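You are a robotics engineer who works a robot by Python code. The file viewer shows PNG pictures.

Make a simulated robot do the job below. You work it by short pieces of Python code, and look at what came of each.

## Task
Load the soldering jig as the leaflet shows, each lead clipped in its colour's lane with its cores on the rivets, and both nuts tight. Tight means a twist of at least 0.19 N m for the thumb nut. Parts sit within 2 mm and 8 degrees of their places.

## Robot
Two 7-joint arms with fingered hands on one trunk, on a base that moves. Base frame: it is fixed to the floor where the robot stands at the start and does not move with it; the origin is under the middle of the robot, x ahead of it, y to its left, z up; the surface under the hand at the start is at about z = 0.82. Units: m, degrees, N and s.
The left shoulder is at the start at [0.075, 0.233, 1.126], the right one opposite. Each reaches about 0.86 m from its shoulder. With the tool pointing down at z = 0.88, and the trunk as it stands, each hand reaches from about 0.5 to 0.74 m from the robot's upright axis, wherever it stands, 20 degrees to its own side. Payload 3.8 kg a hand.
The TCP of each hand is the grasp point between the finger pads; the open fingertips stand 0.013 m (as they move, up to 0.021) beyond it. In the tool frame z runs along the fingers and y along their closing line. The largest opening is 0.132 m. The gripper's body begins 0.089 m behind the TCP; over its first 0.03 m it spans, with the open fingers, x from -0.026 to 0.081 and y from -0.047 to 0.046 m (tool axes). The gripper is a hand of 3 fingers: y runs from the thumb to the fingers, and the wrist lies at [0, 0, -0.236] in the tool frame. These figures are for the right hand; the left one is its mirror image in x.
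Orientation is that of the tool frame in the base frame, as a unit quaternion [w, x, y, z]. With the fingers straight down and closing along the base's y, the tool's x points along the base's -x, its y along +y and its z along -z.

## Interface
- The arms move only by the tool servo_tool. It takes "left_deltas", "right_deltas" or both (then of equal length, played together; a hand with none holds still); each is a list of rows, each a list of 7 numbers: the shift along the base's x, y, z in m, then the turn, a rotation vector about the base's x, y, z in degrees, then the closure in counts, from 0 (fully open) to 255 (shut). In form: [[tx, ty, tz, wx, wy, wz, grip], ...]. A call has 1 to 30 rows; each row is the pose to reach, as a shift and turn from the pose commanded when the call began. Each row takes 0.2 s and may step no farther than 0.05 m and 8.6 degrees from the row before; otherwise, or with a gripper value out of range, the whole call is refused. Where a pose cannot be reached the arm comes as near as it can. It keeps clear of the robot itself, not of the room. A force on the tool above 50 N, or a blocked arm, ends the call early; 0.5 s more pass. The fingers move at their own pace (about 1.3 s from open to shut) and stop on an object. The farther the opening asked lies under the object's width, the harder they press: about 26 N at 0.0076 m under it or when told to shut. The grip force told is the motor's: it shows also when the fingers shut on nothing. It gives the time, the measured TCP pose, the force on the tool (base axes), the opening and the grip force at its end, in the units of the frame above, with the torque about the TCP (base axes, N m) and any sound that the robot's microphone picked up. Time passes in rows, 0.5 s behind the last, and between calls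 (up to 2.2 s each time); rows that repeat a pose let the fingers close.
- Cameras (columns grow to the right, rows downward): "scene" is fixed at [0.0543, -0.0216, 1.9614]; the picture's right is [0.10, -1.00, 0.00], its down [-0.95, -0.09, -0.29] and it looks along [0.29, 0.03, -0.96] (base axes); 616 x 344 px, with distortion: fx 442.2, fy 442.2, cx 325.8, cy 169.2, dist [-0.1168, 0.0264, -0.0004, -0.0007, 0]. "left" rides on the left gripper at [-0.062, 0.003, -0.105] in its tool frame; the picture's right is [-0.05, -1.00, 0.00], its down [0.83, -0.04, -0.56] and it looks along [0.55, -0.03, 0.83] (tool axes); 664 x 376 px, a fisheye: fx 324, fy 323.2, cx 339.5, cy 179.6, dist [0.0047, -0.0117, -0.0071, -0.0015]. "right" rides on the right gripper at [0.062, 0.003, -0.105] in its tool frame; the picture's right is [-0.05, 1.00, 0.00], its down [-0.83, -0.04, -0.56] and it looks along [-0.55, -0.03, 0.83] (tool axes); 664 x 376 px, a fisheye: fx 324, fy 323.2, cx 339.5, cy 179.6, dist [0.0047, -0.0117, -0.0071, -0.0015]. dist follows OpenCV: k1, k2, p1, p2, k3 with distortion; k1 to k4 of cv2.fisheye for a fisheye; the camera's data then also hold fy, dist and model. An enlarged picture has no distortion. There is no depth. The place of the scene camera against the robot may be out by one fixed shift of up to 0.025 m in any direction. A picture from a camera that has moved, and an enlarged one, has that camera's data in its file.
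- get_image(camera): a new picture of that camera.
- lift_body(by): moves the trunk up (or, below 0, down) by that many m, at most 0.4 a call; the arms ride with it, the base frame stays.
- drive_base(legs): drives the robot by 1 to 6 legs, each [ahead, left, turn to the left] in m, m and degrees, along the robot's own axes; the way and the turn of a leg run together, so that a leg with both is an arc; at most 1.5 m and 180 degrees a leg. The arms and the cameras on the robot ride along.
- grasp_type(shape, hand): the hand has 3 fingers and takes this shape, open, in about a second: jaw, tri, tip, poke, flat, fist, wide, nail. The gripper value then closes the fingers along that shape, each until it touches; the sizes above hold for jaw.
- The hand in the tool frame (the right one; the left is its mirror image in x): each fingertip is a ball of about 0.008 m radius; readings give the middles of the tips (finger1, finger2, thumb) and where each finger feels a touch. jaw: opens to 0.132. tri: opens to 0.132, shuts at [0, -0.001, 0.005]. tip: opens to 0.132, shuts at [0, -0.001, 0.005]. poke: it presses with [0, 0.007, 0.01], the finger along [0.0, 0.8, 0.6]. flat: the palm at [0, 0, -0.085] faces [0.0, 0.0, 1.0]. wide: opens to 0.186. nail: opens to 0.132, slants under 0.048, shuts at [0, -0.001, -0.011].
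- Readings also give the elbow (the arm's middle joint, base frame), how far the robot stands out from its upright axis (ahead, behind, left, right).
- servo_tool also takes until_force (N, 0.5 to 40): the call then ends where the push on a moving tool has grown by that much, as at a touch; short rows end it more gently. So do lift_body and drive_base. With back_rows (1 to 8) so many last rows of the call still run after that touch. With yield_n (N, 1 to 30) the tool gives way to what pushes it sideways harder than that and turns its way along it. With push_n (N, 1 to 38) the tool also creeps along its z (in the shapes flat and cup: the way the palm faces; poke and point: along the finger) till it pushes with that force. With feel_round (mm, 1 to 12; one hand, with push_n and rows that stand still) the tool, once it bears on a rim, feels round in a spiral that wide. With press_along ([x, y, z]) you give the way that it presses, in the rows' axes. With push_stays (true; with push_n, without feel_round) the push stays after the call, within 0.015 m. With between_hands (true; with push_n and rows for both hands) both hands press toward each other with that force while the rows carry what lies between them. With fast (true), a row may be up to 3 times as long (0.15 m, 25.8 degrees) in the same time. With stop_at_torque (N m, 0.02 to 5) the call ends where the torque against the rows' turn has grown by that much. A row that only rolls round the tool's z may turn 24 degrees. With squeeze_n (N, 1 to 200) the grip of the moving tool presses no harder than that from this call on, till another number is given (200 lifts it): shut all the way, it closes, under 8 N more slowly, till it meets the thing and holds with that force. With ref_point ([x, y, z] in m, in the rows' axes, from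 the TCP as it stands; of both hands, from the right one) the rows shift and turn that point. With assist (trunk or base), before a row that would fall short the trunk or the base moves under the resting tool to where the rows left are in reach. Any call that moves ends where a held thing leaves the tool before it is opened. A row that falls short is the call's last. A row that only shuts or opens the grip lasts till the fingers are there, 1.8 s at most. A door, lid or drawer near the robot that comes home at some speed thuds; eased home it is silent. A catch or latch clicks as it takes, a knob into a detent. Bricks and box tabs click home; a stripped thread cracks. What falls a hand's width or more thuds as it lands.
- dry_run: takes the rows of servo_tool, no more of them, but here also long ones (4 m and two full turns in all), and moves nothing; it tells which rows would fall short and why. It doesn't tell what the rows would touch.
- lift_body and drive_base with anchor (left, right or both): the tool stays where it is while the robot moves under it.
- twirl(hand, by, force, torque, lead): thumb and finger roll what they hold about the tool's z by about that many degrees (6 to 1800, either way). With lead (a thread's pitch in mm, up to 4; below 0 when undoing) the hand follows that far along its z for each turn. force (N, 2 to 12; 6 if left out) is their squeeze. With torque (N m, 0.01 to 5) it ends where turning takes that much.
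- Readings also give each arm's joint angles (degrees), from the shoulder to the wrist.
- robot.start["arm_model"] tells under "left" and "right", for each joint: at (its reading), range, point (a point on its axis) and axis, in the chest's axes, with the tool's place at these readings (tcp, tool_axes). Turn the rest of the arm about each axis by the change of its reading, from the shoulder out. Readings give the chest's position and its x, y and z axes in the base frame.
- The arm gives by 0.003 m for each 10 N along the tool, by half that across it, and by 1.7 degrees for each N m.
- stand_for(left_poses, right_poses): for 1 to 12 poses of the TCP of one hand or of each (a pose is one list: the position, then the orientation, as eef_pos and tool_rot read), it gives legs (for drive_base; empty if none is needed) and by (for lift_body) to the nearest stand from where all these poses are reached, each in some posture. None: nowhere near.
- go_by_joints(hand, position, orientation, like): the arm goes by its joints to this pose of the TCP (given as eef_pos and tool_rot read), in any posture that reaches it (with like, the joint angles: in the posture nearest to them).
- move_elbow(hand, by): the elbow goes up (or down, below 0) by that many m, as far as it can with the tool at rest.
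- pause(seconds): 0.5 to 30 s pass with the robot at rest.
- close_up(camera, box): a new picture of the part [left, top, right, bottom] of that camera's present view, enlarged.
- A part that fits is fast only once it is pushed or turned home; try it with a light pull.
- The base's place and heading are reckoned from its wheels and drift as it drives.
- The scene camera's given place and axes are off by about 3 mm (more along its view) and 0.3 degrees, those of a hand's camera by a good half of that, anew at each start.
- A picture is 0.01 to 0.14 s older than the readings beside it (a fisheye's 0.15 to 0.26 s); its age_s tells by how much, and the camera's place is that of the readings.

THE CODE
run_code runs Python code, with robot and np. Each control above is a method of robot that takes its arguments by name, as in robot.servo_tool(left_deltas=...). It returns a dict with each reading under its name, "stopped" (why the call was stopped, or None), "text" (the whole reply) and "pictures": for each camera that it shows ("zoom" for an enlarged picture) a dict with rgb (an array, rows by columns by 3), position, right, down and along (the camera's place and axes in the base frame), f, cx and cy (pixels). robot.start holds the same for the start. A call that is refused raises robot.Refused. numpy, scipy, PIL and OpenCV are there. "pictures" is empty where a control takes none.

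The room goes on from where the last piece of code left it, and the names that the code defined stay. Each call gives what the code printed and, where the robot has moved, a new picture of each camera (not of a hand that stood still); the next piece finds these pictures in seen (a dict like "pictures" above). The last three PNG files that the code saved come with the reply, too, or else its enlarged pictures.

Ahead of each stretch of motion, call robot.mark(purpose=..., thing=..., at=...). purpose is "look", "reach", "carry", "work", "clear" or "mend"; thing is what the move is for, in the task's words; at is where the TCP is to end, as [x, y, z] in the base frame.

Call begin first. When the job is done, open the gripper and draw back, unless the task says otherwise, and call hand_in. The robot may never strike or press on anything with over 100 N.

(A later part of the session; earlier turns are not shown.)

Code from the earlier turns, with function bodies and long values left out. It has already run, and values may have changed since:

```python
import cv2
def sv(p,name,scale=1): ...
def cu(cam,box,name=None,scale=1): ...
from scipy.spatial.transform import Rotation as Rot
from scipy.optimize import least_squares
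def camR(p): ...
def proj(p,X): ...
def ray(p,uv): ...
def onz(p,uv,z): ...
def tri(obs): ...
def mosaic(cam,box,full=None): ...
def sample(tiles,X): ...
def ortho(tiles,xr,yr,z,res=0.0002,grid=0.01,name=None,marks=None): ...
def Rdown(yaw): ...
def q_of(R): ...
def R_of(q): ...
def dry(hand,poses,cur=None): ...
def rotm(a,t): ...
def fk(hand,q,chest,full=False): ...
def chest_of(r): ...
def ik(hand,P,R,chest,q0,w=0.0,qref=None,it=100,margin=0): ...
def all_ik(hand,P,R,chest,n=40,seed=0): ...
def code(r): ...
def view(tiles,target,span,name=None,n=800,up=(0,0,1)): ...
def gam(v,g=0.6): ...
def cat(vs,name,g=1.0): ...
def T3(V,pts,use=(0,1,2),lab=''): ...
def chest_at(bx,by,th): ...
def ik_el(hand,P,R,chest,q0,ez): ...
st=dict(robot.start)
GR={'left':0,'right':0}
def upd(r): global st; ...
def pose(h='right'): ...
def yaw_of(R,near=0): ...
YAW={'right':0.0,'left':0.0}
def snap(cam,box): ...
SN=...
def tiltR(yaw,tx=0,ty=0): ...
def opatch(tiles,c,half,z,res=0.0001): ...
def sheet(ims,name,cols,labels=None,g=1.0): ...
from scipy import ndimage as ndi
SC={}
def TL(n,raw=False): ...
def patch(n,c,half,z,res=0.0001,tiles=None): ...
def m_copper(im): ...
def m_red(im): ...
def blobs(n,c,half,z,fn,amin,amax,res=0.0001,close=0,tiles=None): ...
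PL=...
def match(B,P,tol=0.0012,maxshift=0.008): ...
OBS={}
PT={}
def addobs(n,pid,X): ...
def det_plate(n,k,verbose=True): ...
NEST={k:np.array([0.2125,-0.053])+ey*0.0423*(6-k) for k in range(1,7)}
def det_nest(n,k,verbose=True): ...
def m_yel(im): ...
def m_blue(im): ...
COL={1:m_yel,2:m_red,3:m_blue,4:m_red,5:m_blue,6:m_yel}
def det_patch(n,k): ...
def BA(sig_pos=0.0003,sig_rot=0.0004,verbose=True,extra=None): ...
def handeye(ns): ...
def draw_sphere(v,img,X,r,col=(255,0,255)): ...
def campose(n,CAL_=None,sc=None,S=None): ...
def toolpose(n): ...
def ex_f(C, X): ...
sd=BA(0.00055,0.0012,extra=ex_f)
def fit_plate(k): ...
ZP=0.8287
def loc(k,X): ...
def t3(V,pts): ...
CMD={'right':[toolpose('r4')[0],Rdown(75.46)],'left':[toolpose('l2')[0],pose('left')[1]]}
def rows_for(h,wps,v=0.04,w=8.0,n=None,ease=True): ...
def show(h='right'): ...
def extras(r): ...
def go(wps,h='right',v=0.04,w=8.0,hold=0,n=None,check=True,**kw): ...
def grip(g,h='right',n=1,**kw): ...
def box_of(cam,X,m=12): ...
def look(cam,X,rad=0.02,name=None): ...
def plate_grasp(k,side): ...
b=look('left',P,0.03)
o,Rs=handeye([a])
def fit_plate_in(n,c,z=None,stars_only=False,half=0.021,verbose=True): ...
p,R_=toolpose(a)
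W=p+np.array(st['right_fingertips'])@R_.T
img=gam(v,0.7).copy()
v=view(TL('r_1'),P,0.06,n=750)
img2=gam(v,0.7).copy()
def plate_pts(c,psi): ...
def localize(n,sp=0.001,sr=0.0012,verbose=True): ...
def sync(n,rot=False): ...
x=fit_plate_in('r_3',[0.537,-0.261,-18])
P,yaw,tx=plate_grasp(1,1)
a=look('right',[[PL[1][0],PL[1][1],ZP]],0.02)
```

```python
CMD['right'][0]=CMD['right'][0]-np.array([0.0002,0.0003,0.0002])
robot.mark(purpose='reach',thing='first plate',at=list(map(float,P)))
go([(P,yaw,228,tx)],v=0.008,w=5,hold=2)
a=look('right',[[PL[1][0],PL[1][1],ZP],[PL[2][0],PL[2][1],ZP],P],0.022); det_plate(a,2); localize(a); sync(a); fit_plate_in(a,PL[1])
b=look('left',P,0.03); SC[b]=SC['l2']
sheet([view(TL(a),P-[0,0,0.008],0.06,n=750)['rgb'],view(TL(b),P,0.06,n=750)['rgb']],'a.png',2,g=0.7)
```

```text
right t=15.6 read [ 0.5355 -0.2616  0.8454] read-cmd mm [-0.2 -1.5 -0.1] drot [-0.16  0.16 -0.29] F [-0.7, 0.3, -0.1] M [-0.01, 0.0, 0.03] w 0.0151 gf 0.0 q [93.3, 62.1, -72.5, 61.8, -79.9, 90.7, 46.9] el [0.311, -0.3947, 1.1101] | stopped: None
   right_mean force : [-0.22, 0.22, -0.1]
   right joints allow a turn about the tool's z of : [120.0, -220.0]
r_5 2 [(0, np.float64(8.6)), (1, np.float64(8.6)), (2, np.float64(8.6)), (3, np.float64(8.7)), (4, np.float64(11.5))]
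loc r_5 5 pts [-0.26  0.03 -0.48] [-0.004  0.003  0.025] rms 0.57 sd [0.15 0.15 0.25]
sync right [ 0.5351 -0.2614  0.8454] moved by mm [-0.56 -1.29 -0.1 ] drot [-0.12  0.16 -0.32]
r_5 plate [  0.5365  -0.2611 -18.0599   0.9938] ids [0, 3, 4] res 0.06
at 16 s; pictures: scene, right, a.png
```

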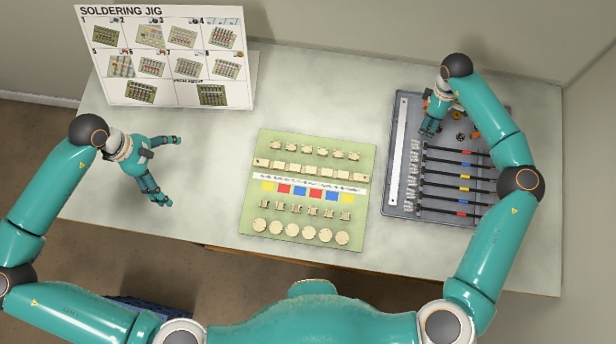

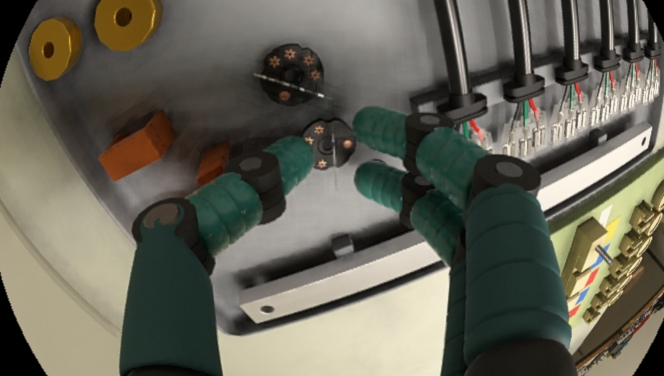

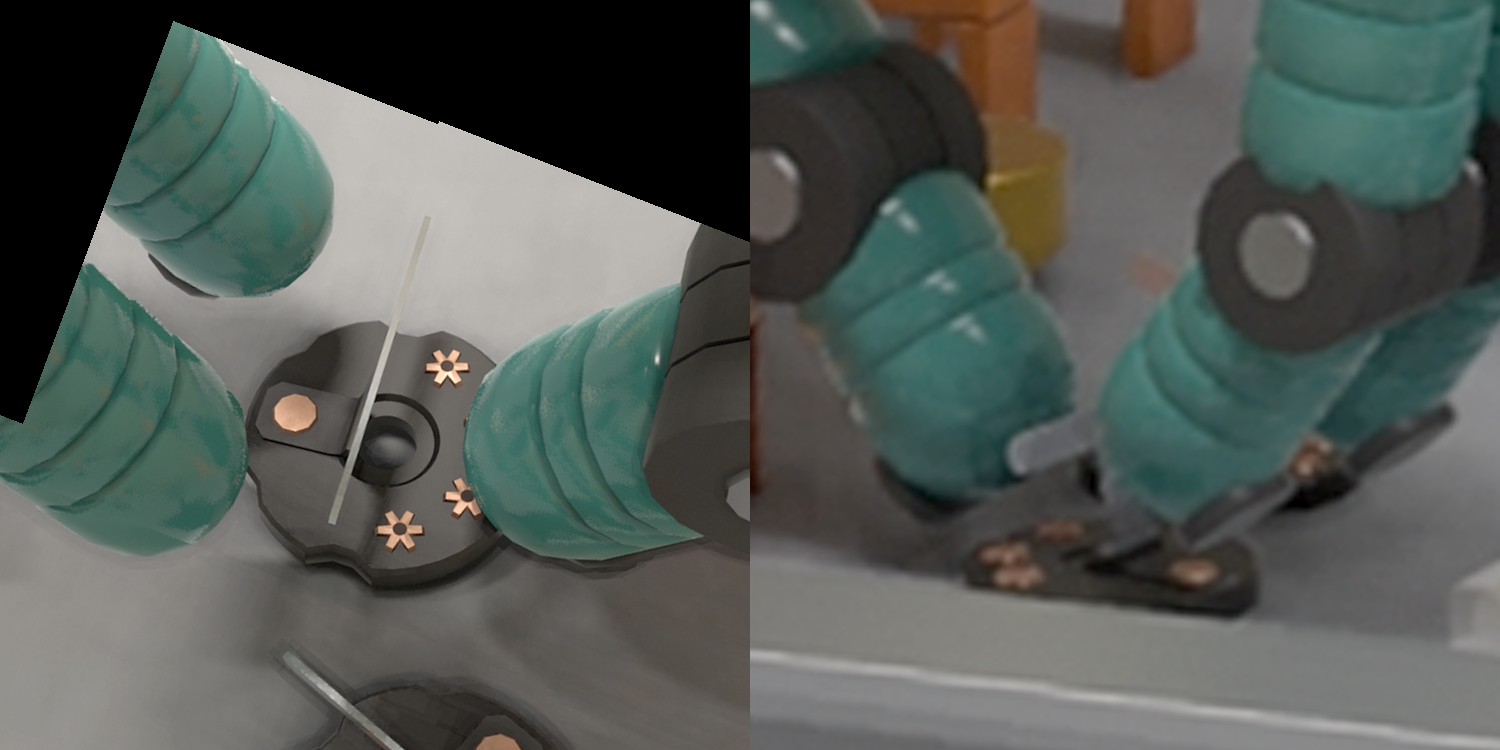

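```python
P1=P+np.array([0,0,-0.0007])
rows,K=rows_for('right',[(P1,yaw,228,tx)]); rows=rows+[rows[-1]]+[rows[-1][:6]+[255]]*1
r=upd(robot.servo_tool(right_deltas=rows+[rows[-1]]*2,squeeze_n=7)); GR['right']=255; CMD['right']=[K[:3].copy(),tiltR(K[3],K[5],K[6])]; show(); extras(r); print(r['right_fingertips'])
a=look('right',[[PL[1][0],PL[1][1],ZP],[PL[2][0],PL[2][1],ZP],P],0.022); det_plate(a,2); localize(a); sync(a)
b=look('left',P,0.03); SC[b]=SC['l2']
sheet([view(TL(a),P-[0,0,0.008],0.06,n=750)['rgb'],view(TL(b),P,0.06,n=750)['rgb']],'a.png',2,g=0.7)
```

```text
right t=17.4 read [ 0.5362 -0.2595  0.8444] read-cmd mm [ 0.5  0.6 -0.4] drot [-0.07  0.23 -0.28] F [-0.6, -1.2, 0.3] M [0.01, 0.0, -0.02] w 0.0001 gf 7.1 q [93.3, 61.8, -72.6, 61.5, -80.0, 90.6, 46.9] el [0.3073, -0.3946, 1.1109] | stopped: None
   right_mean force : [-0.23, 0.11, 0.23]
   right_touch : [[0.0124, 0.002, 0.0055], [-0.0119, 0.0019, 0.0052], [0.0011, 0.0, 0.0055]]
   right joints allow a turn about the tool's z of : [120.0, -220.0]
[[0.0124, 0.0081, 0.0048], [-0.0121, 0.0087, 0.0046], [-0.0001, -0.007, 0.0031]]
r_7 2 [(0, np.float64(8.7)), (1, np.float64(8.8)), (2, np.float64(8.8)), (3, np.float64(8.7)), (4, np.float64(11.6))]
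loc r_7 5 pts [-0.7   0.09 -0.3 ] [-0.     0.006  0.023] rms 0.39 sd [0.15 0.15 0.25]
sync right [ 0.5361 -0.2602  0.8448] moved by mm [ 0.38 -0.1   0.06] drot [-0.09  0.19 -0.31]
at 17 s; pictures: scene, right, a.png
```

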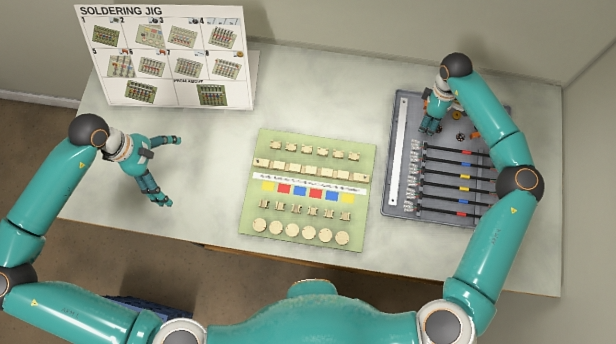

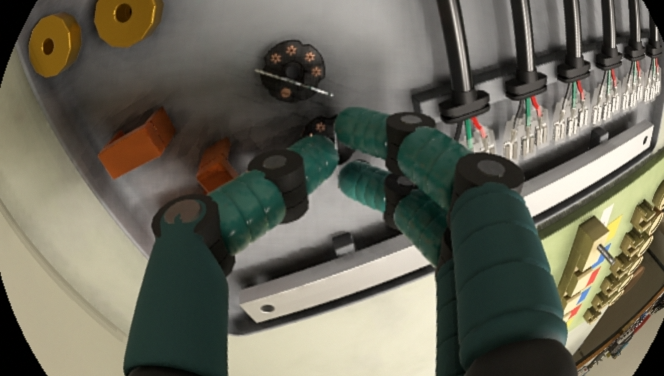

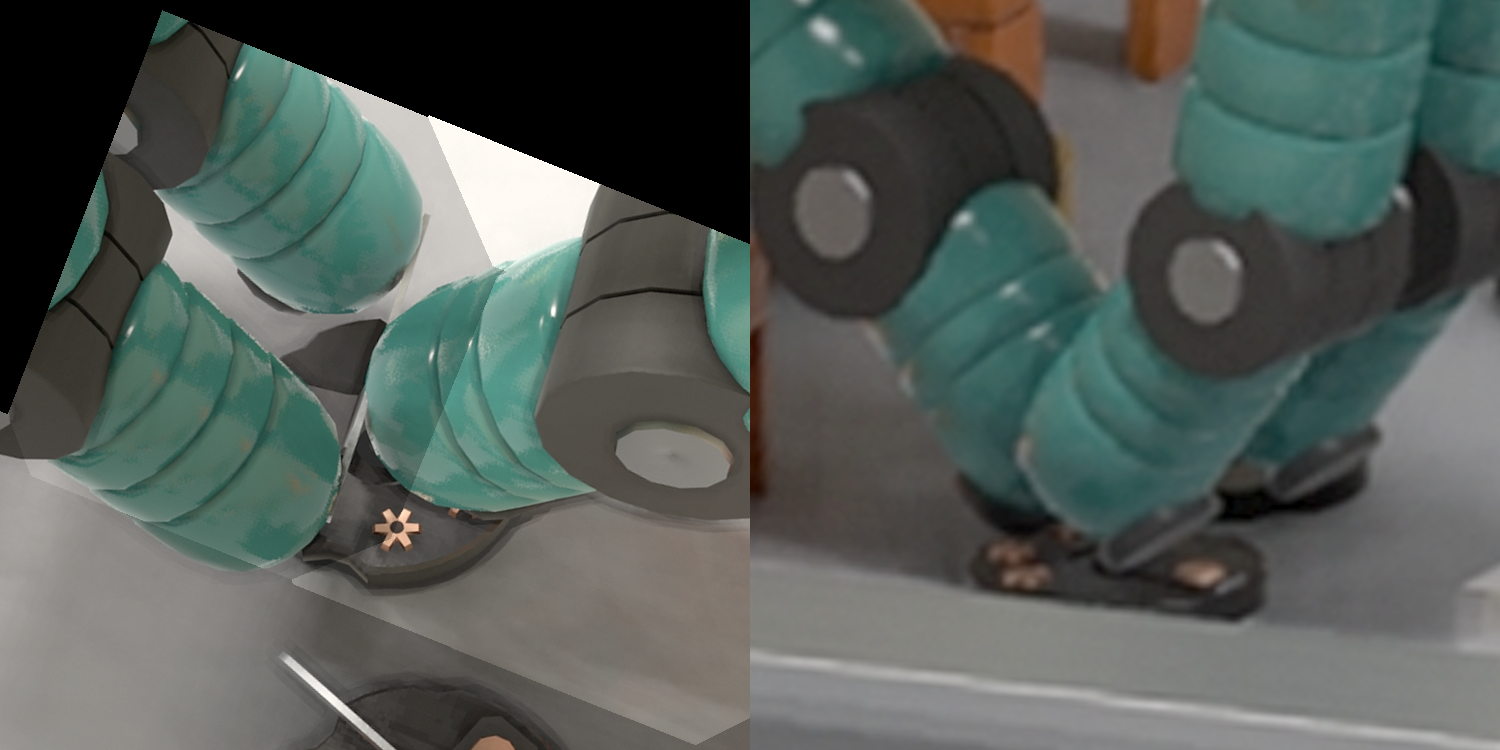

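```python
def nest_geo():
    A=np.array([PT['N%d_0'%k] for k in range(1,7)]); B=np.array([PT['N%d_1'%k] for k in range(1,7)]); d=(A-B).mean(0)
    for k in range(1,7): NEST[k]=((A[k-1]+B[k-1])/2)[:2]
    return np.degrees(np.arctan2(d[1],d[0]))-90,((A+B)/2)[:,2].mean()
HEAD,ZN=nest_geo(); print(HEAD,ZN,NEST)
B,_=blobs('r_7',PL[1][:2],0.02,ZP,m_copper,6,15,close=3); print(B, plate_pts(PL[1][:2],PL[1][2]))
dxy=B[np.argmin(np.linalg.norm(B[:,:2]-plate_pts(PL[1][:2],PL[1][2])[3],axis=1)),:2]-plate_pts(PL[1][:2],PL[1][2])[3]; print(dxy)
p,R_=toolpose('r_7')
HOLD={'t':R_.T@(np.array([PL[1][0]+dxy[0],PL[1][1]+dxy[1],ZP])-p),'R':R_.T@Rot.from_euler('z',PL[1][2],degrees=True).as_matrix()}
print(HOLD)
ZS=ZN-0.002+0.0027
def place_pose(k,yaw,tx):
    return np.array([NEST[k][0],NEST[k][1],ZS])-tiltR(yaw,tx).apply(HOLD['t'])
yawN=HEAD+90; PN=place_pose(1,yawN,tx); print(PN)
robot.mark(purpose='carry',thing='first plate',at=list(map(float,PN)))
p0=CMD['right'][0]
go([(p0+[0,0,0.02],yaw,255,tx),(p0+[-0.04,0.05,0.075],yaw,255,tx),(PN+[0.04,-0.05,0.06],yawN,255,tx),(PN+[0,0,0.02],yawN,255,tx),(PN+[0,0,0.009],yawN,255,tx)],v=0.035,hold=2)
a=look('right',[PN-[0,0,0.015],[*NEST[2],ZN],[*NEST[3],ZN]],0.025)
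for k in [1,2,3]: det_nest(a,k)
b=look('left',[PN-[0,0,0.015],[*NEST[2],ZN]],0.03); SC[b]=SC['l2']
sheet([view(TL(a),PN-[0,0,0.012],0.06,n=750)['rgb'],view(TL(b),PN-[0,0,0.008],0.06,n=750)['rgb']],'a.png',2,g=0.8)
```

```text
-25.10357612945205 0.8478251642101756 {1: array([0.2265, 0.1554]), 2: array([0.2238, 0.1133]), 3: array([0.2212, 0.0711]), 4: array([0.2186, 0.0289]), 5: array([ 0.216 , -0.0133]), 6: array([ 0.2133, -0.0555])}
[[ 0.5372 -0.2696  9.22  ]] [[ 0.5423 -0.2544]
 [ 0.5453 -0.26  ]
 [ 0.543  -0.267 ]
 [ 0.5373 -0.2698]
 [ 0.5291 -0.2586]]
[-0.0001  0.0001]
{'t': array([ 0.0005, -0.0037,  0.0157]), 'R': array([[ 0.006 , -1.    ,  0.0022],
       [-0.9813, -0.0055,  0.1923],
       [-0.1923, -0.0033, -0.9813]])}
[0.2262 0.1561 0.8647]
right t=21.5 read [0.2261 0.1566 0.8755] read-cmd mm [-0.1  0.5  1.8] drot [-0.01  0.21 -0.07] F [0.2, 0.8, -0.8] M [0.0, -0.03, -0.01] w 0.0001 gf 6.9 q [111.5, 21.5, -77.3, 97.2, -82.3, 79.3, 132.4] el [0.3315, -0.1569, 1.1251] | stopped: None
   right_mean force : [0.19, -0.01, 0.14]
   right_touch : [[0.0113, 0.0013, 0.0069], [-0.0122, 0.002, 0.0058], [0.0002, -0.0012, 0.0054]]
   right joints allow a turn about the tool's z of : [40.0, -300.0]
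r_9 N 2 [(0, np.float64(6.4)), (1, np.float64(6.2))]
at 22 s; pictures: scene, right, a.png
```

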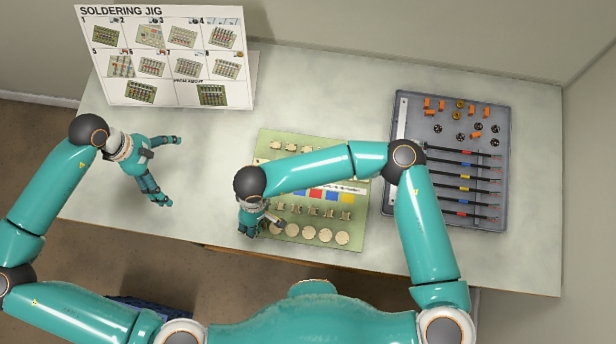

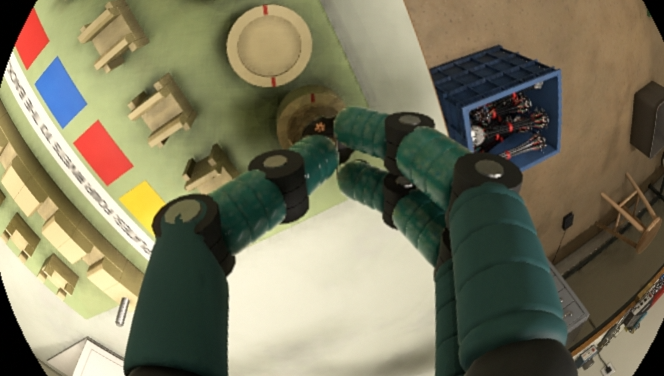

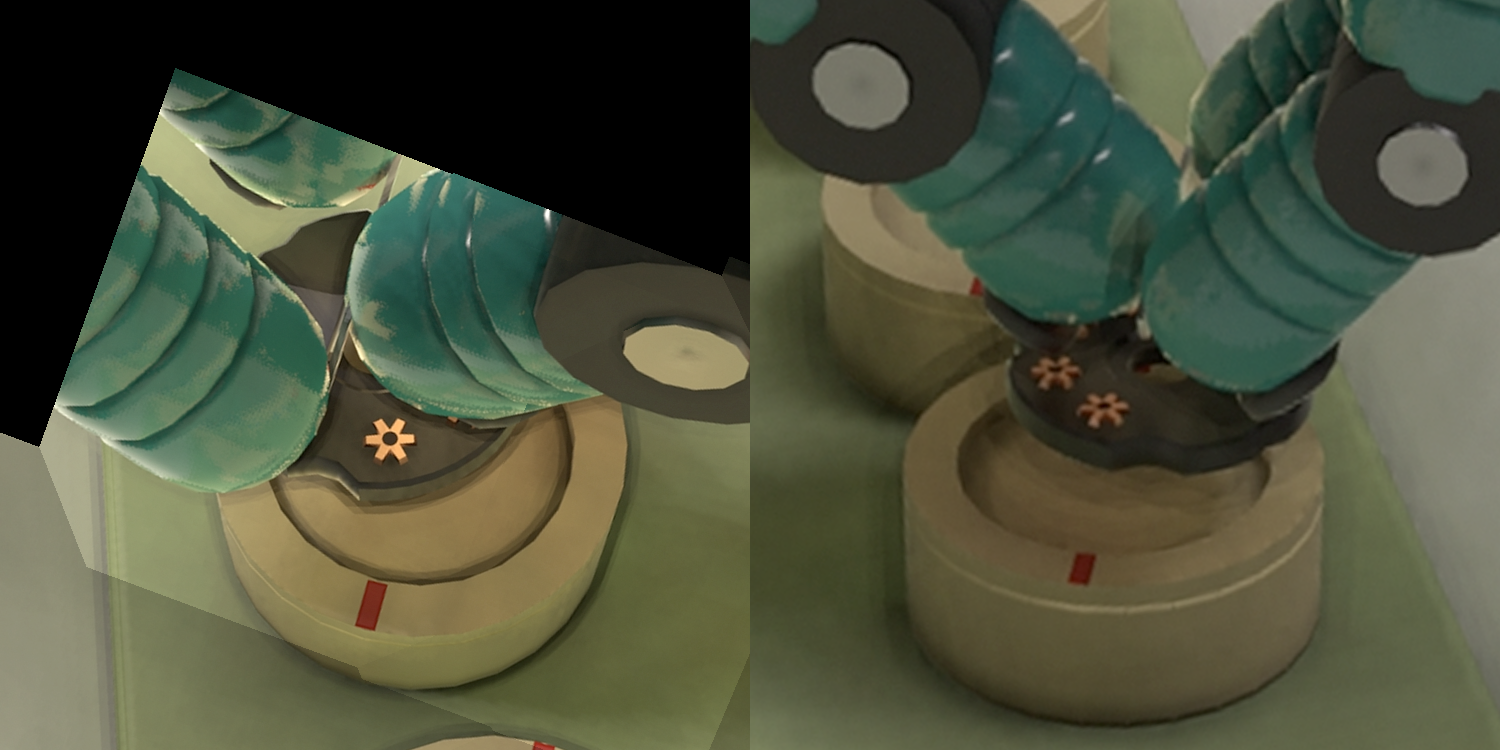

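```python
def det_marks(n,tol=0.0035,verbose=True):
    got=[]
    tl=TL(n)
    for k in range(1,7):
        for i in (0,1):
            X=PT['N%d_%d'%(k,i)]
            B,_=blobs(n,X[:2],0.0075,X[2],m_red,5.7,8.6,tiles=tl)
            if len(B):
                d=np.linalg.norm(B[:,:2]-X[:2],axis=1); j=d.argmin()
                if d[j]<tol: addobs(n,'N%d_%d'%(k,i),[B[j,0],B[j,1],X[2]]); got.append((k,i,round(float(B[j,2]),1)))
    for k in range(1,7):
        X=PT['C%d'%k]; B,_=blobs(n,X[:2],0.024,X[2],COL[k],765,815,res=0.0002,tiles=tl)
        if len(B)==1: addobs(n,'C%d'%k,[B[0,0],B[0,1],X[2]]); got.append(('C',k,round(float(B[0,2]))))
    if verbose: print(n,got)
STARS=np.c_[plate_pts([0,0],0),[0,0,0,0,0.0004]]
def held_pose(n):
    p,R_=toolpose(n); return p+R_@HOLD['t'],R_@HOLD['R']
def fit_held(a,others,sp=0.0006,sr=np.radians(2.5)):
    c,Rp=held_pose(a); ob=[]
    for n in [a]+others:
        for i in range(5):
            X=c+Rp@STARS[i]; B,_=blobs(n,X[:2],0.0055,X[2],m_copper,8.3 if n[0]=='r' else 8.5,16,close=3)
            if len(B):
                d=np.linalg.norm(B[:,:2]-X[:2],axis=1); j=d.argmin()
                if d[j]<0.0028:
                    p,_=campose(n); v=np.array([B[j,0],B[j,1],X[2]])-p; ob.append((n,i,p,v/np.linalg.norm(v),B[j,2]))
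    def f(x):
        R2=Rot.from_rotvec(x[3:]).as_matrix()@Rp
        return np.r_[np.concatenate([np.cross(c+x[:3]+R2@STARS[i]-p,v)/(0.00008 if n[0]=='r' else 0.00015) for n,i,p,v,_ in ob]),x[:3]/sp,x[3:]/sr]
    s=least_squares(f,np.zeros(6),x_scale=1e-3); R2=Rot.from_rotvec(s.x[3:]).as_matrix()@Rp
    print('held obs',[(o[0],o[1],round(float(o[4]),1)) for o in ob],'res',np.abs(s.fun[:-6]).max().round(2),'shift mm',(s.x[:3]*1e3).round(2),'rot',np.degrees(s.x[3:]).round(2))
    print('  centre',c+s.x[:3],'normal',R2[:,2].round(3),'heading %.2f'%np.degrees(np.arctan2(R2[1,0],R2[0,0])))
    return c+s.x[:3],R2
def circ(c,R_,r,n=80):
    t=np.linspace(0,2*np.pi,n,endpoint=False); return c+(np.c_[np.cos(t),np.sin(t),0*t]*r)@np.array(R_).T
def dots(v,img,X,col=(255,0,255),r=1):
    for u in proj(v,X): cv2.circle(img,(int(round(u[0]*16)),int(round(u[1]*16))),r*16,col,-1,cv2.LINE_AA,4)
def overlay_plate(n,c,Rp,k,span=0.05,N=750):
    v=view(TL(n),(c+np.r_[NEST[k],ZN])/2,span,n=N); img=gam(v,0.75).copy()
    dots(v,img,circ(c-Rp[:,2]*0.0003,Rp,0.0122)); dots(v,img,c+STARS@Rp.T,(0,255,255),2); dots(v,img,circ(np.r_[NEST[k],ZN],np.eye(3),0.0126),(0,255,0)); dots(v,img,circ(np.r_[NEST[k],ZN],np.eye(3),0.0168),(0,255,0))
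    dots(v,img,c+np.array([[-0.00015,-0.0141,0.0124],[-0.00015,0.0141,0.0124]])@Rp.T,(255,255,0),2)
    return img
b=look('left',[PN-[0,0,0.015],[*NEST[6],ZN],PT['C1'],PT['C6']],0.03); SC[b]=SC['l2']
det_marks(a); localize(a); sync(a); det_marks(b); localize(b,0.002,0.002); print((campose(b)[0]-campose('l2')[0])*1e3)
c,Rp=fit_held(a,[b]); print('to nest mm',(np.r_[NEST[1],ZS]-c)*1e3)
sheet([overlay_plate(a,c,Rp,1),overlay_plate(b,c,Rp,1)],'a.png',2)
```

```text
r_9 []
loc r_9 2 pts [-2.56  2.65  0.93] [0.031 0.026 0.007] rms 0.16 sd [0.16 0.16 0.25]
sync right [0.223  0.1595 0.8761] moved by mm [-3.19  3.4   2.45] drot [-0.01  0.14 -0.06]
l_11 [(1, 0, 7.6), (4, 1, 7.7), (5, 0, 7.1), (5, 1, 8.1), (6, 0, 7.1), (6, 1, 6.6), ('C', 1, 796), ('C', 2, 785), ('C', 3, 779), ('C', 4, 792), ('C', 5, 783), ('C', 6, 813)]
loc l_11 12 pts [ 0.42 -0.02 -0.12] [-0.061  0.064  0.064] rms 0.51 sd [0.33 0.26 0.41]
[ 0.3027 -0.2235 -0.4684]
held obs [('l_11', 0, 12.7), ('l_11', 1, 12.4)] res 0.14 shift mm [ 0.24  0.07 -0.19] rot [-0.32  0.38  0.37]
  centre [0.2236 0.1589 0.8598] normal [0.005 0.006 1.   ] heading -24.99
to nest mm [  2.9677  -3.4442 -11.265 ]
at 22 s; pictures: a.png
```

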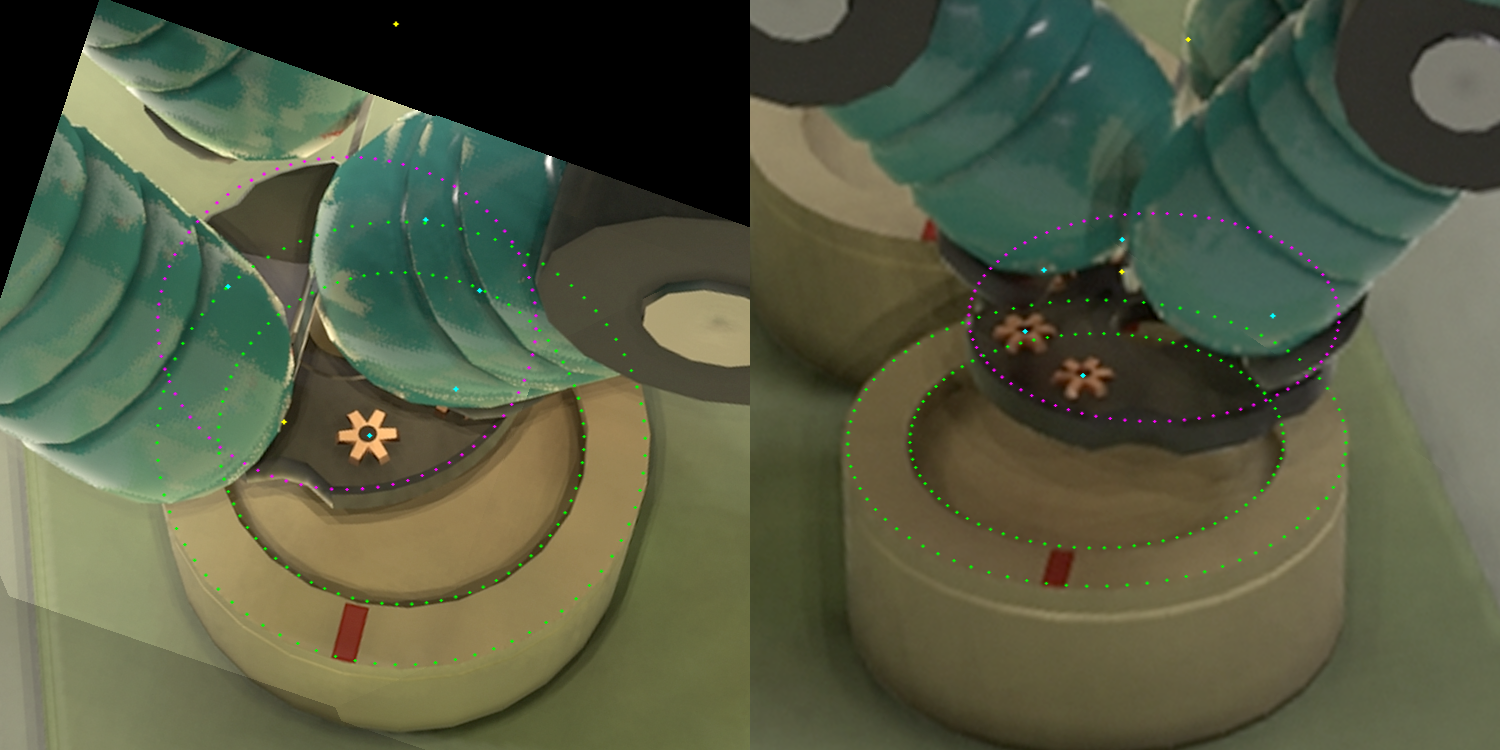

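```python
def m_copper(im):
    R,G,B=im[...,0],im[...,1],im[...,2]; return (R-B>0.22*R)&(R-B>22)&(R-G>0.10*R)&(B>0.25*R)
def set_hold(a,c,Rp):
    p,R_=toolpose(a); HOLD['t']=R_.T@(c-p); HOLD['R']=R_.T@Rp
set_hold(a,c,Rp)
JOFF=SC[a].copy()
d=np.r_[NEST[1],ZS+0.0035]-c
go([(CMD['right'][0]+d,yawN,255,tx)],v=0.005,hold=3)
def measure_plate(k,name='a.png',leftfull=False):
    global a,b
    nb=[j for j in (k-1,k+1) if 1<=j<=6]
    X0=np.r_[NEST[k],ZN]
    a=look('right',[X0,X0+[0,0,0.016]]+[[*NEST[j],ZN] for j in nb if (j>k)==(YAW['right']<150)],0.022); SC[a]=JOFF.copy()
    det_marks(a); localize(a,0.004); 
    lb=b; b=look('left',[X0,X0+[0,0,0.016],PT['C1'],PT['C6'],[*NEST[1],ZN]],0.025); SC[b]=SC[lb].copy(); det_marks(b,verbose=False); localize(b,0.002,0.002)
    sync(a)
    c,Rp=fit_held(a,[b]); print('to nest mm',(np.r_[NEST[k],ZS]-c)*1e3)
    sheet([overlay_plate(a,c,Rp,k),overlay_plate(b,c,Rp,k)],name,2)
    return c,Rp
c,Rp=measure_plate(1)
```

```text
right t=22.6 read [0.2295 0.1525 0.8665] read-cmd mm [ 3.6 -3.6 -1.8] drot [-0.01  0.21 -0.07] F [-0.2, 0.9, 0.0] M [-0.01, -0.02, 0.0] w 0.0001 gf 7.6 q [110.6, 22.1, -77.9, 97.4, -83.0, 78.8, 131.8] el [0.3345, -0.1569, 1.1184] | stopped: None
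   right_mean force : [0.09, 0.09, 0.35]
   right_touch : [[0.0106, 0.0022, 0.0062], [-0.012, 0.0015, 0.0048], [0.0011, -0.0009, 0.0054]]
   right joints allow a turn about the tool's z of : [40.0, -300.0]
r_12 [(1, 1, 6.7), (2, 0, 6.5), (2, 1, 6.3)]
loc r_12 3 pts [-2.31  3.51  0.45] [-0.002 -0.002 -0.022] rms 0.46 sd [0.15 0.15 0.17]
loc l_13 14 pts [ 0.41 -0.14  0.2 ] [-0.028 -0.025  0.044] rms 0.46 sd [0.36 0.27 0.42]
sync right [0.2271 0.1556 0.8672] moved by mm [ 1.2  -0.51 -1.12] drot [ 0.03  0.11 -0.1 ]
held obs [('l_13', 0, 12.9), ('l_13', 1, 12.3)] res 0.15 shift mm [ 0.03 -0.15  0.2 ] rot [ 0.3  -0.42  0.32]
  centre [0.2278 0.1548 0.8511] normal [-0.003  0.001  1.   ] heading -24.65
to nest mm [-1.2465  0.6592 -2.5886]
at 23 s; pictures: scene, right, a.png
```

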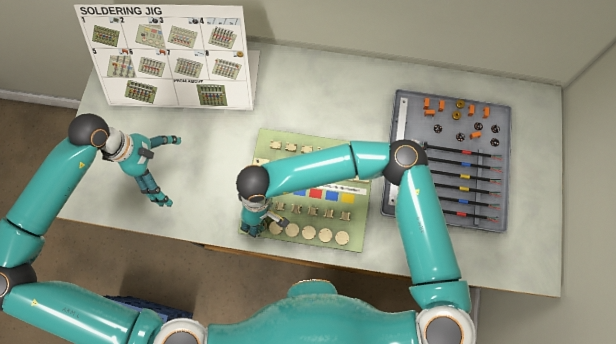

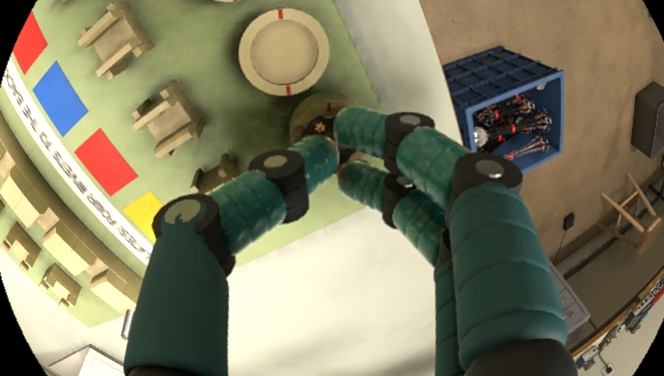

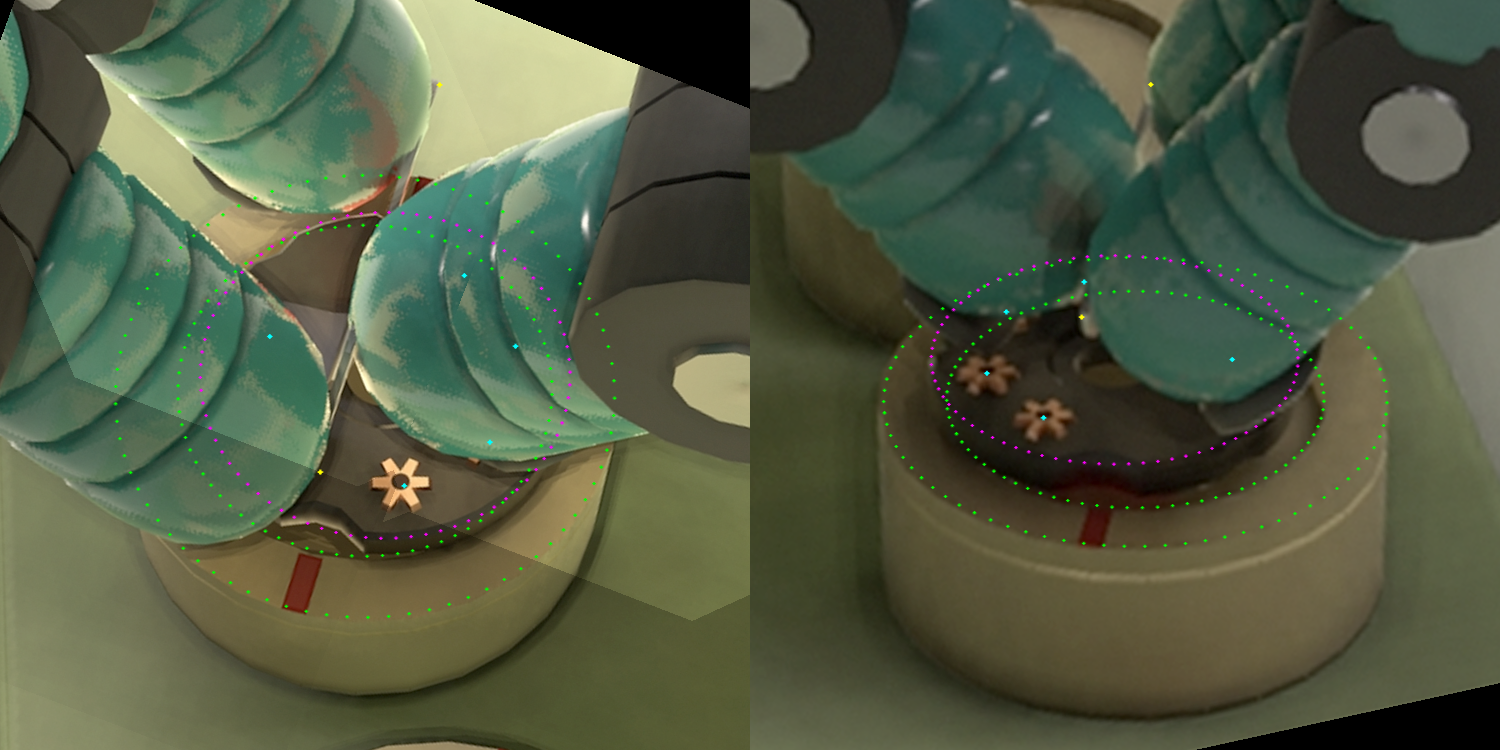

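```python
X=c+Rp@STARS[3]; B,im=blobs(a,X[:2],0.0055,X[2],m_copper,1,30,close=3); print(B)
sheet([im.astype(np.uint8),np.repeat(m_copper(im)[...,None],3,2).astype(np.uint8)*255],'b.png',2)
d=np.r_[NEST[1],ZS+0.0026]-c
go([(CMD['right'][0]+d,yawN,255,tx)],v=0.005,hold=3)
c,Rp=measure_plate(1)
```

```text
[]
right t=23.5 read [0.2293 0.1537 0.8667] read-cmd mm [ 3.4 -2.5 -0.5] drot [-0.01  0.21 -0.07] F [0.7, 0.2, -0.4] M [0.03, -0.03, -0.01] w 0.0001 gf 6.9 q [110.6, 22.0, -77.9, 97.2, -83.0, 78.8, 131.8] el [0.3323, -0.156, 1.1214] | stopped: None
   right_mean force : [0.14, -0.25, -0.09]
   right_touch : [[0.0104, 0.0026, 0.0053], [-0.0118, 0.0021, 0.006], [-0.0003, -0.0011, 0.0052]]
   right joints allow a turn about the tool's z of : [40.0, -300.0]
r_14 [(1, 1, 6.7), (2, 0, 6.6), (2, 1, 6.4)]
loc r_14 3 pts [-2.5   2.83  0.45] [ 0.001  0.001 -0.028] rms 0.26 sd [0.15 0.15 0.16]
loc l_15 14 pts [ 0.48 -0.15  0.18] [-0.029 -0.021  0.042] rms 0.46 sd [0.36 0.27 0.42]
sync right [0.2273 0.1564 0.8674] moved by mm [1.42 0.21 0.13] drot [-0.02  0.14 -0.06]
held obs [('l_15', 0, 14.4), ('l_15', 1, 12.7)] res 0.14 shift mm [-0.04 -0.08  0.13] rot [-0.02 -0.35  0.41]
  centre [0.2279 0.1557 0.8512] normal [-0.001  0.007  1.   ] heading -24.59
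to nest mm [-1.3349 -0.2756 -2.6554]
at 24 s; pictures: scene, b.png, a.png
```

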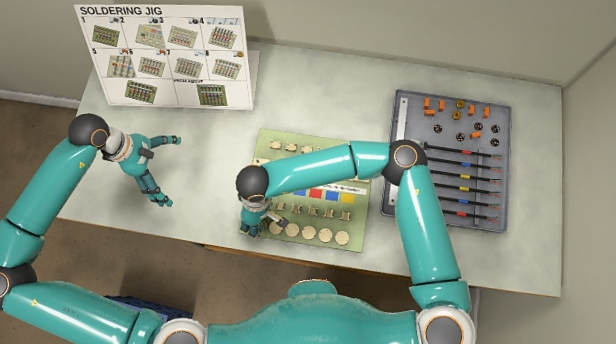

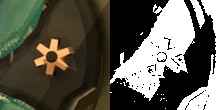

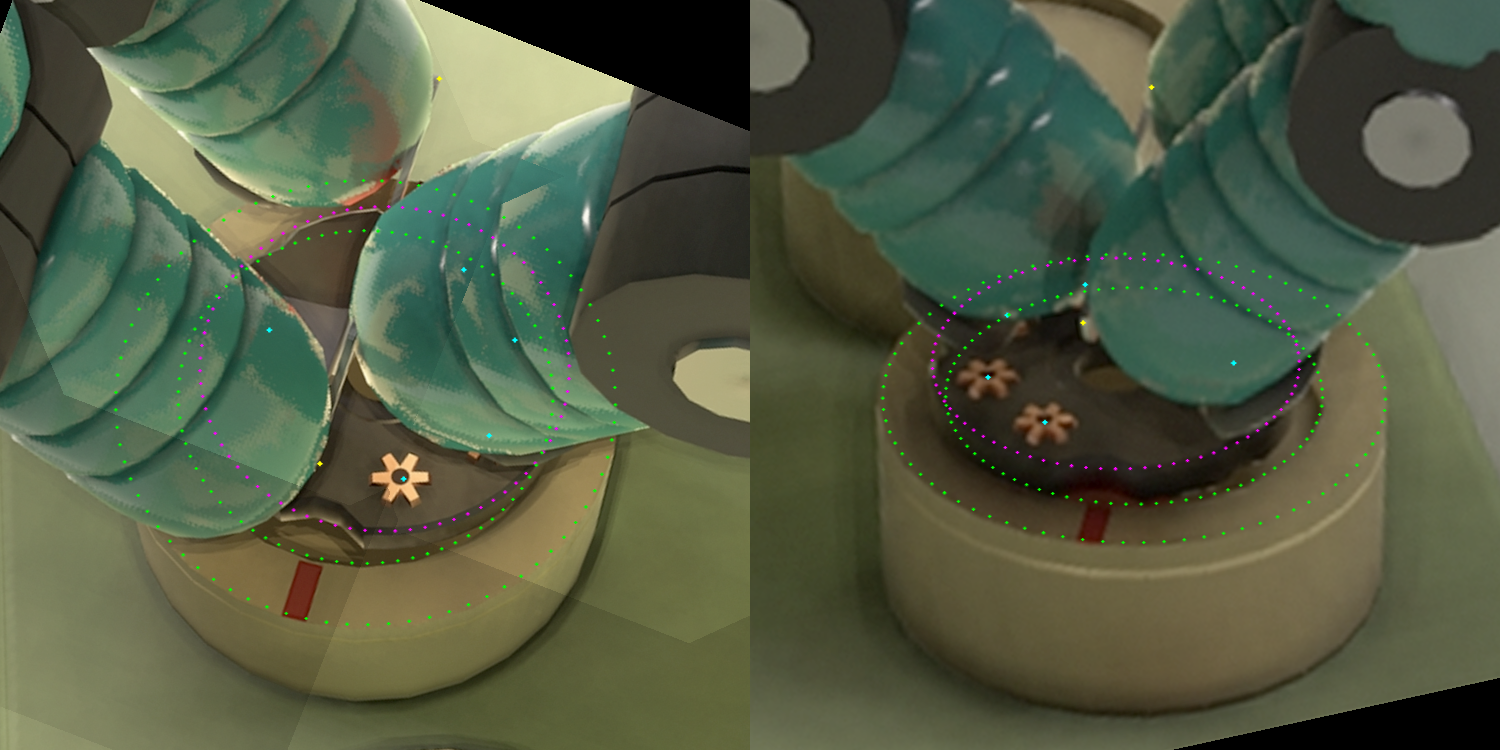

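```python
def m_copper(im):
    R,G,B=im[...,0],im[...,1],im[...,2]; m=(R-B>0.22*R)&(R-G>0.10*R)&(B>0.25*R)
    if not m.any(): return m
    med=np.percentile(R,30); hi=np.percentile(R[m],99.5) if m.sum()>50 else 255
    dark=ndi.percentile_filter(R[::4,::4],20,size=15); dark=cv2.resize(dark,(R.shape[1],R.shape[0]))
    return m&(R-B>22)&(R>dark+0.25*(hi-dark))
X=c+Rp@STARS[3]; B,im=blobs(a,X[:2],0.0055,X[2],m_copper,1,30,close=3); print(B)
c,Rp=fit_held(a,[b])
d=np.r_[NEST[1],ZS+0.0026]-c; print(d*1e3)
go([(CMD['right'][0]+d,yawN,255,tx)],v=0.005,hold=3)
c,Rp=measure_plate(1)
```

```text
[[0.2274 0.1471 7.69  ]]
held obs [('l_15', 0, 11.5), ('l_15', 1, 11.1)] res 0.12 shift mm [-0.01 -0.08  0.12] rot [ 0.05 -0.3   0.34]
  centre [0.2279 0.1557 0.8512] normal [0.    0.005 1.   ] heading -24.65
[-1.3624 -0.2732 -0.0475]
right t=24.4 read [0.2274 0.1547 0.8671] read-cmd mm [ 1.4 -1.5 -0.2] drot [-0.01  0.21 -0.07] F [0.2, -0.3, -0.1] M [0.0, -0.03, 0.03] w 0.0001 gf 7.2 q [110.7, 21.9, -77.9, 97.5, -83.1, 78.7, 132.2] el [0.3323, -0.156, 1.1214] | stopped: None
   right_mean force : [0.28, -0.17, 0.22]
   right_touch : [[0.0115, 0.0024, 0.0059], [-0.0113, 0.0024, 0.006], [0.0001, -0.0007, 0.0062]]
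   right joints allow a turn about the tool's z of : [40.0, -300.0]
r_16 [(1, 1, 6.7), (2, 0, 6.5), (2, 1, 6.3)]
loc r_16 3 pts [-1.57  2.26  0.37] [-0.002 -0.003 -0.021] rms 0.54 sd [0.15 0.15 0.17]
loc l_17 14 pts [ 0.49 -0.16  0.15] [-0.03  -0.023  0.041] rms 0.47 sd [0.36 0.27 0.42]
sync right [0.2252 0.1563 0.8673] moved by mm [-0.76  0.16  0.03] drot [-0.01  0.12 -0.1 ]
held obs [('l_17', 0, 10.9), ('l_17', 1, 11.1)] res 0.19 shift mm [ 0.3  -0.09  0.03] rot [0.44 0.09 0.31]
  centre [0.2261 0.1556 0.8511] normal [ 0.007 -0.002  1.   ] heading -24.65
to nest mm [ 0.4487 -0.1559 -2.5325]
at 24 s; pictures: scene, a.png
```

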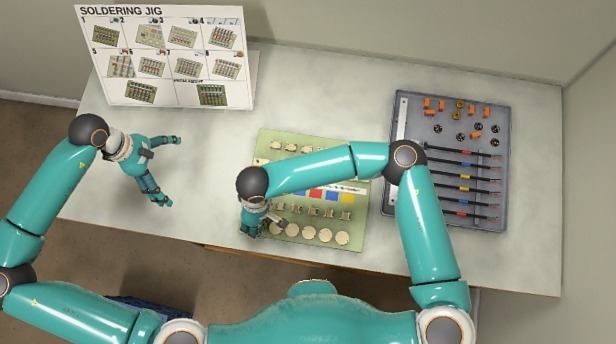

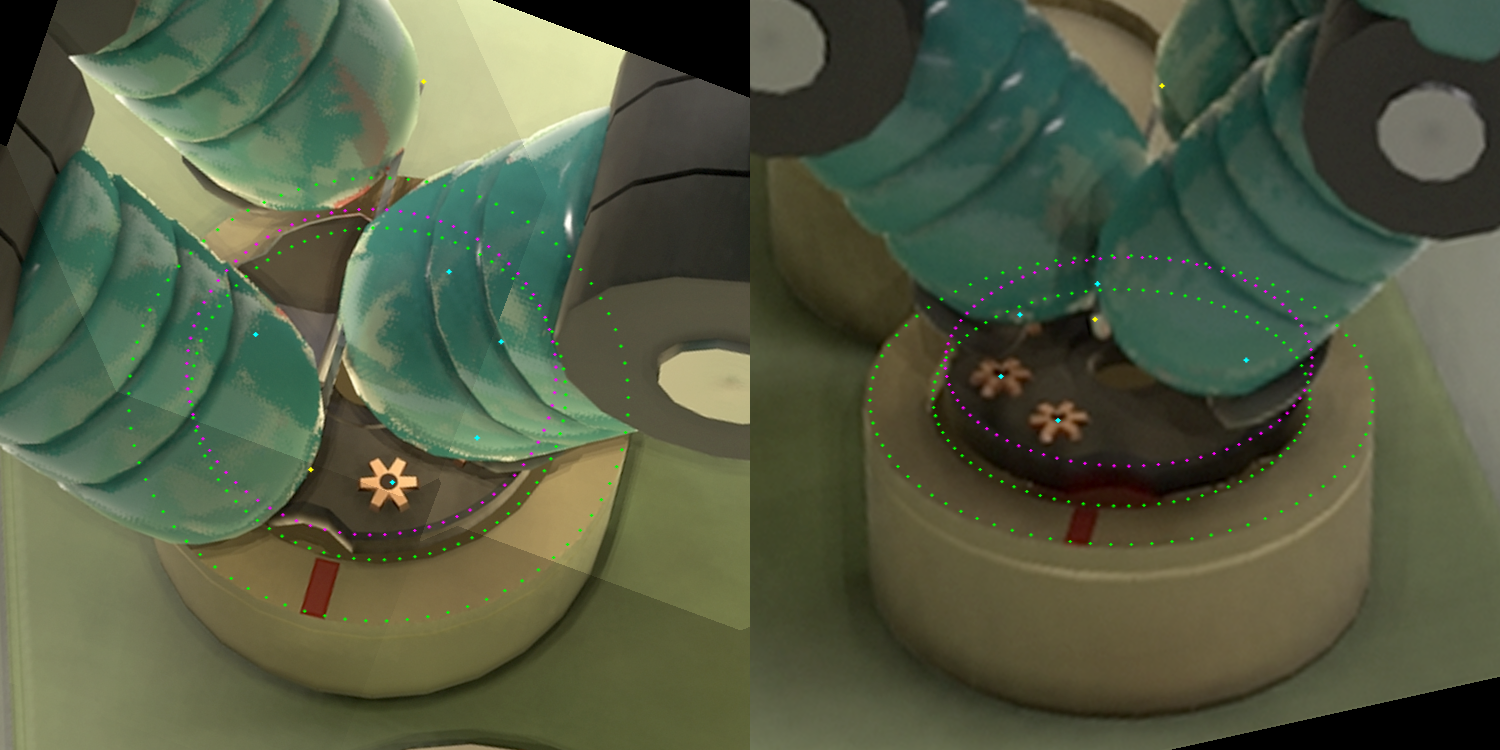

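```python
robot.mark(purpose='carry',thing='first plate',at=list(map(float,CMD['right'][0]-[0,0,0.0026])))
go([(CMD['right'][0]+np.array([0.0006,-0.0002,-0.0028]),yawN,255,tx)],v=0.0012,hold=2,until_force=2.0)
c,Rp=measure_plate(1)
```

```text
right t=26.1 read [0.2283 0.1537 0.8655] read-cmd mm [ 2.5 -2.4  1. ] drot [-0.01  0.21 -0.07] F [0.3, 0.7, 0.4] M [0.01, 0.01, -0.01] w 0.0001 gf 7.2 q [110.5, 22.0, -78.1, 97.5, -83.2, 78.6, 132.0] el [0.3345, -0.1546, 1.1166] | stopped: stopped in row 6 (right hand): the force on the tool changed by as much as was asked; the commanded pose now lies on the row's line, as far along as the tool got
   right_mean force : [0.52, 0.39, 1.95]
   right_touch : [[0.0114, 0.0016, 0.0055], [-0.011, 0.0025, 0.0053], [0.0002, -0.0009, 0.005]]
   right joints allow a turn about the tool's z of : [40.0, -300.0]
   stopped in row 6 (right hand) : the force on the tool changed by as much as was asked; the commanded pose now lies on the row's line, as far along as the tool got
r_18 [(1, 1, 6.8), (2, 0, 6.6), (2, 1, 6.4)]
loc r_18 3 pts [-2.32  2.76  0.1 ] [-0.005 -0.004 -0.014] rms 0.82 sd [0.15 0.15 0.17]
loc l_19 14 pts [ 0.49 -0.15  0.09] [-0.03  -0.018  0.042] rms 0.46 sd [0.36 0.27 0.42]
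sync right [0.226  0.1559 0.8654] moved by mm [-2.32  2.18 -0.08] drot [-0.01  0.14 -0.11]
held obs [('l_19', 0, 11.0), ('l_19', 1, 9.4)] res 0.38 shift mm [ 0.3  -0.22  0.19] rot [ 1.37 -0.   -0.25]
  centre [0.2269 0.155  0.8493] normal [ 0.005 -0.018  1.   ] heading -25.20
to nest mm [-0.3376  0.4305 -0.775 ]
at 26 s; pictures: scene, a.png
```

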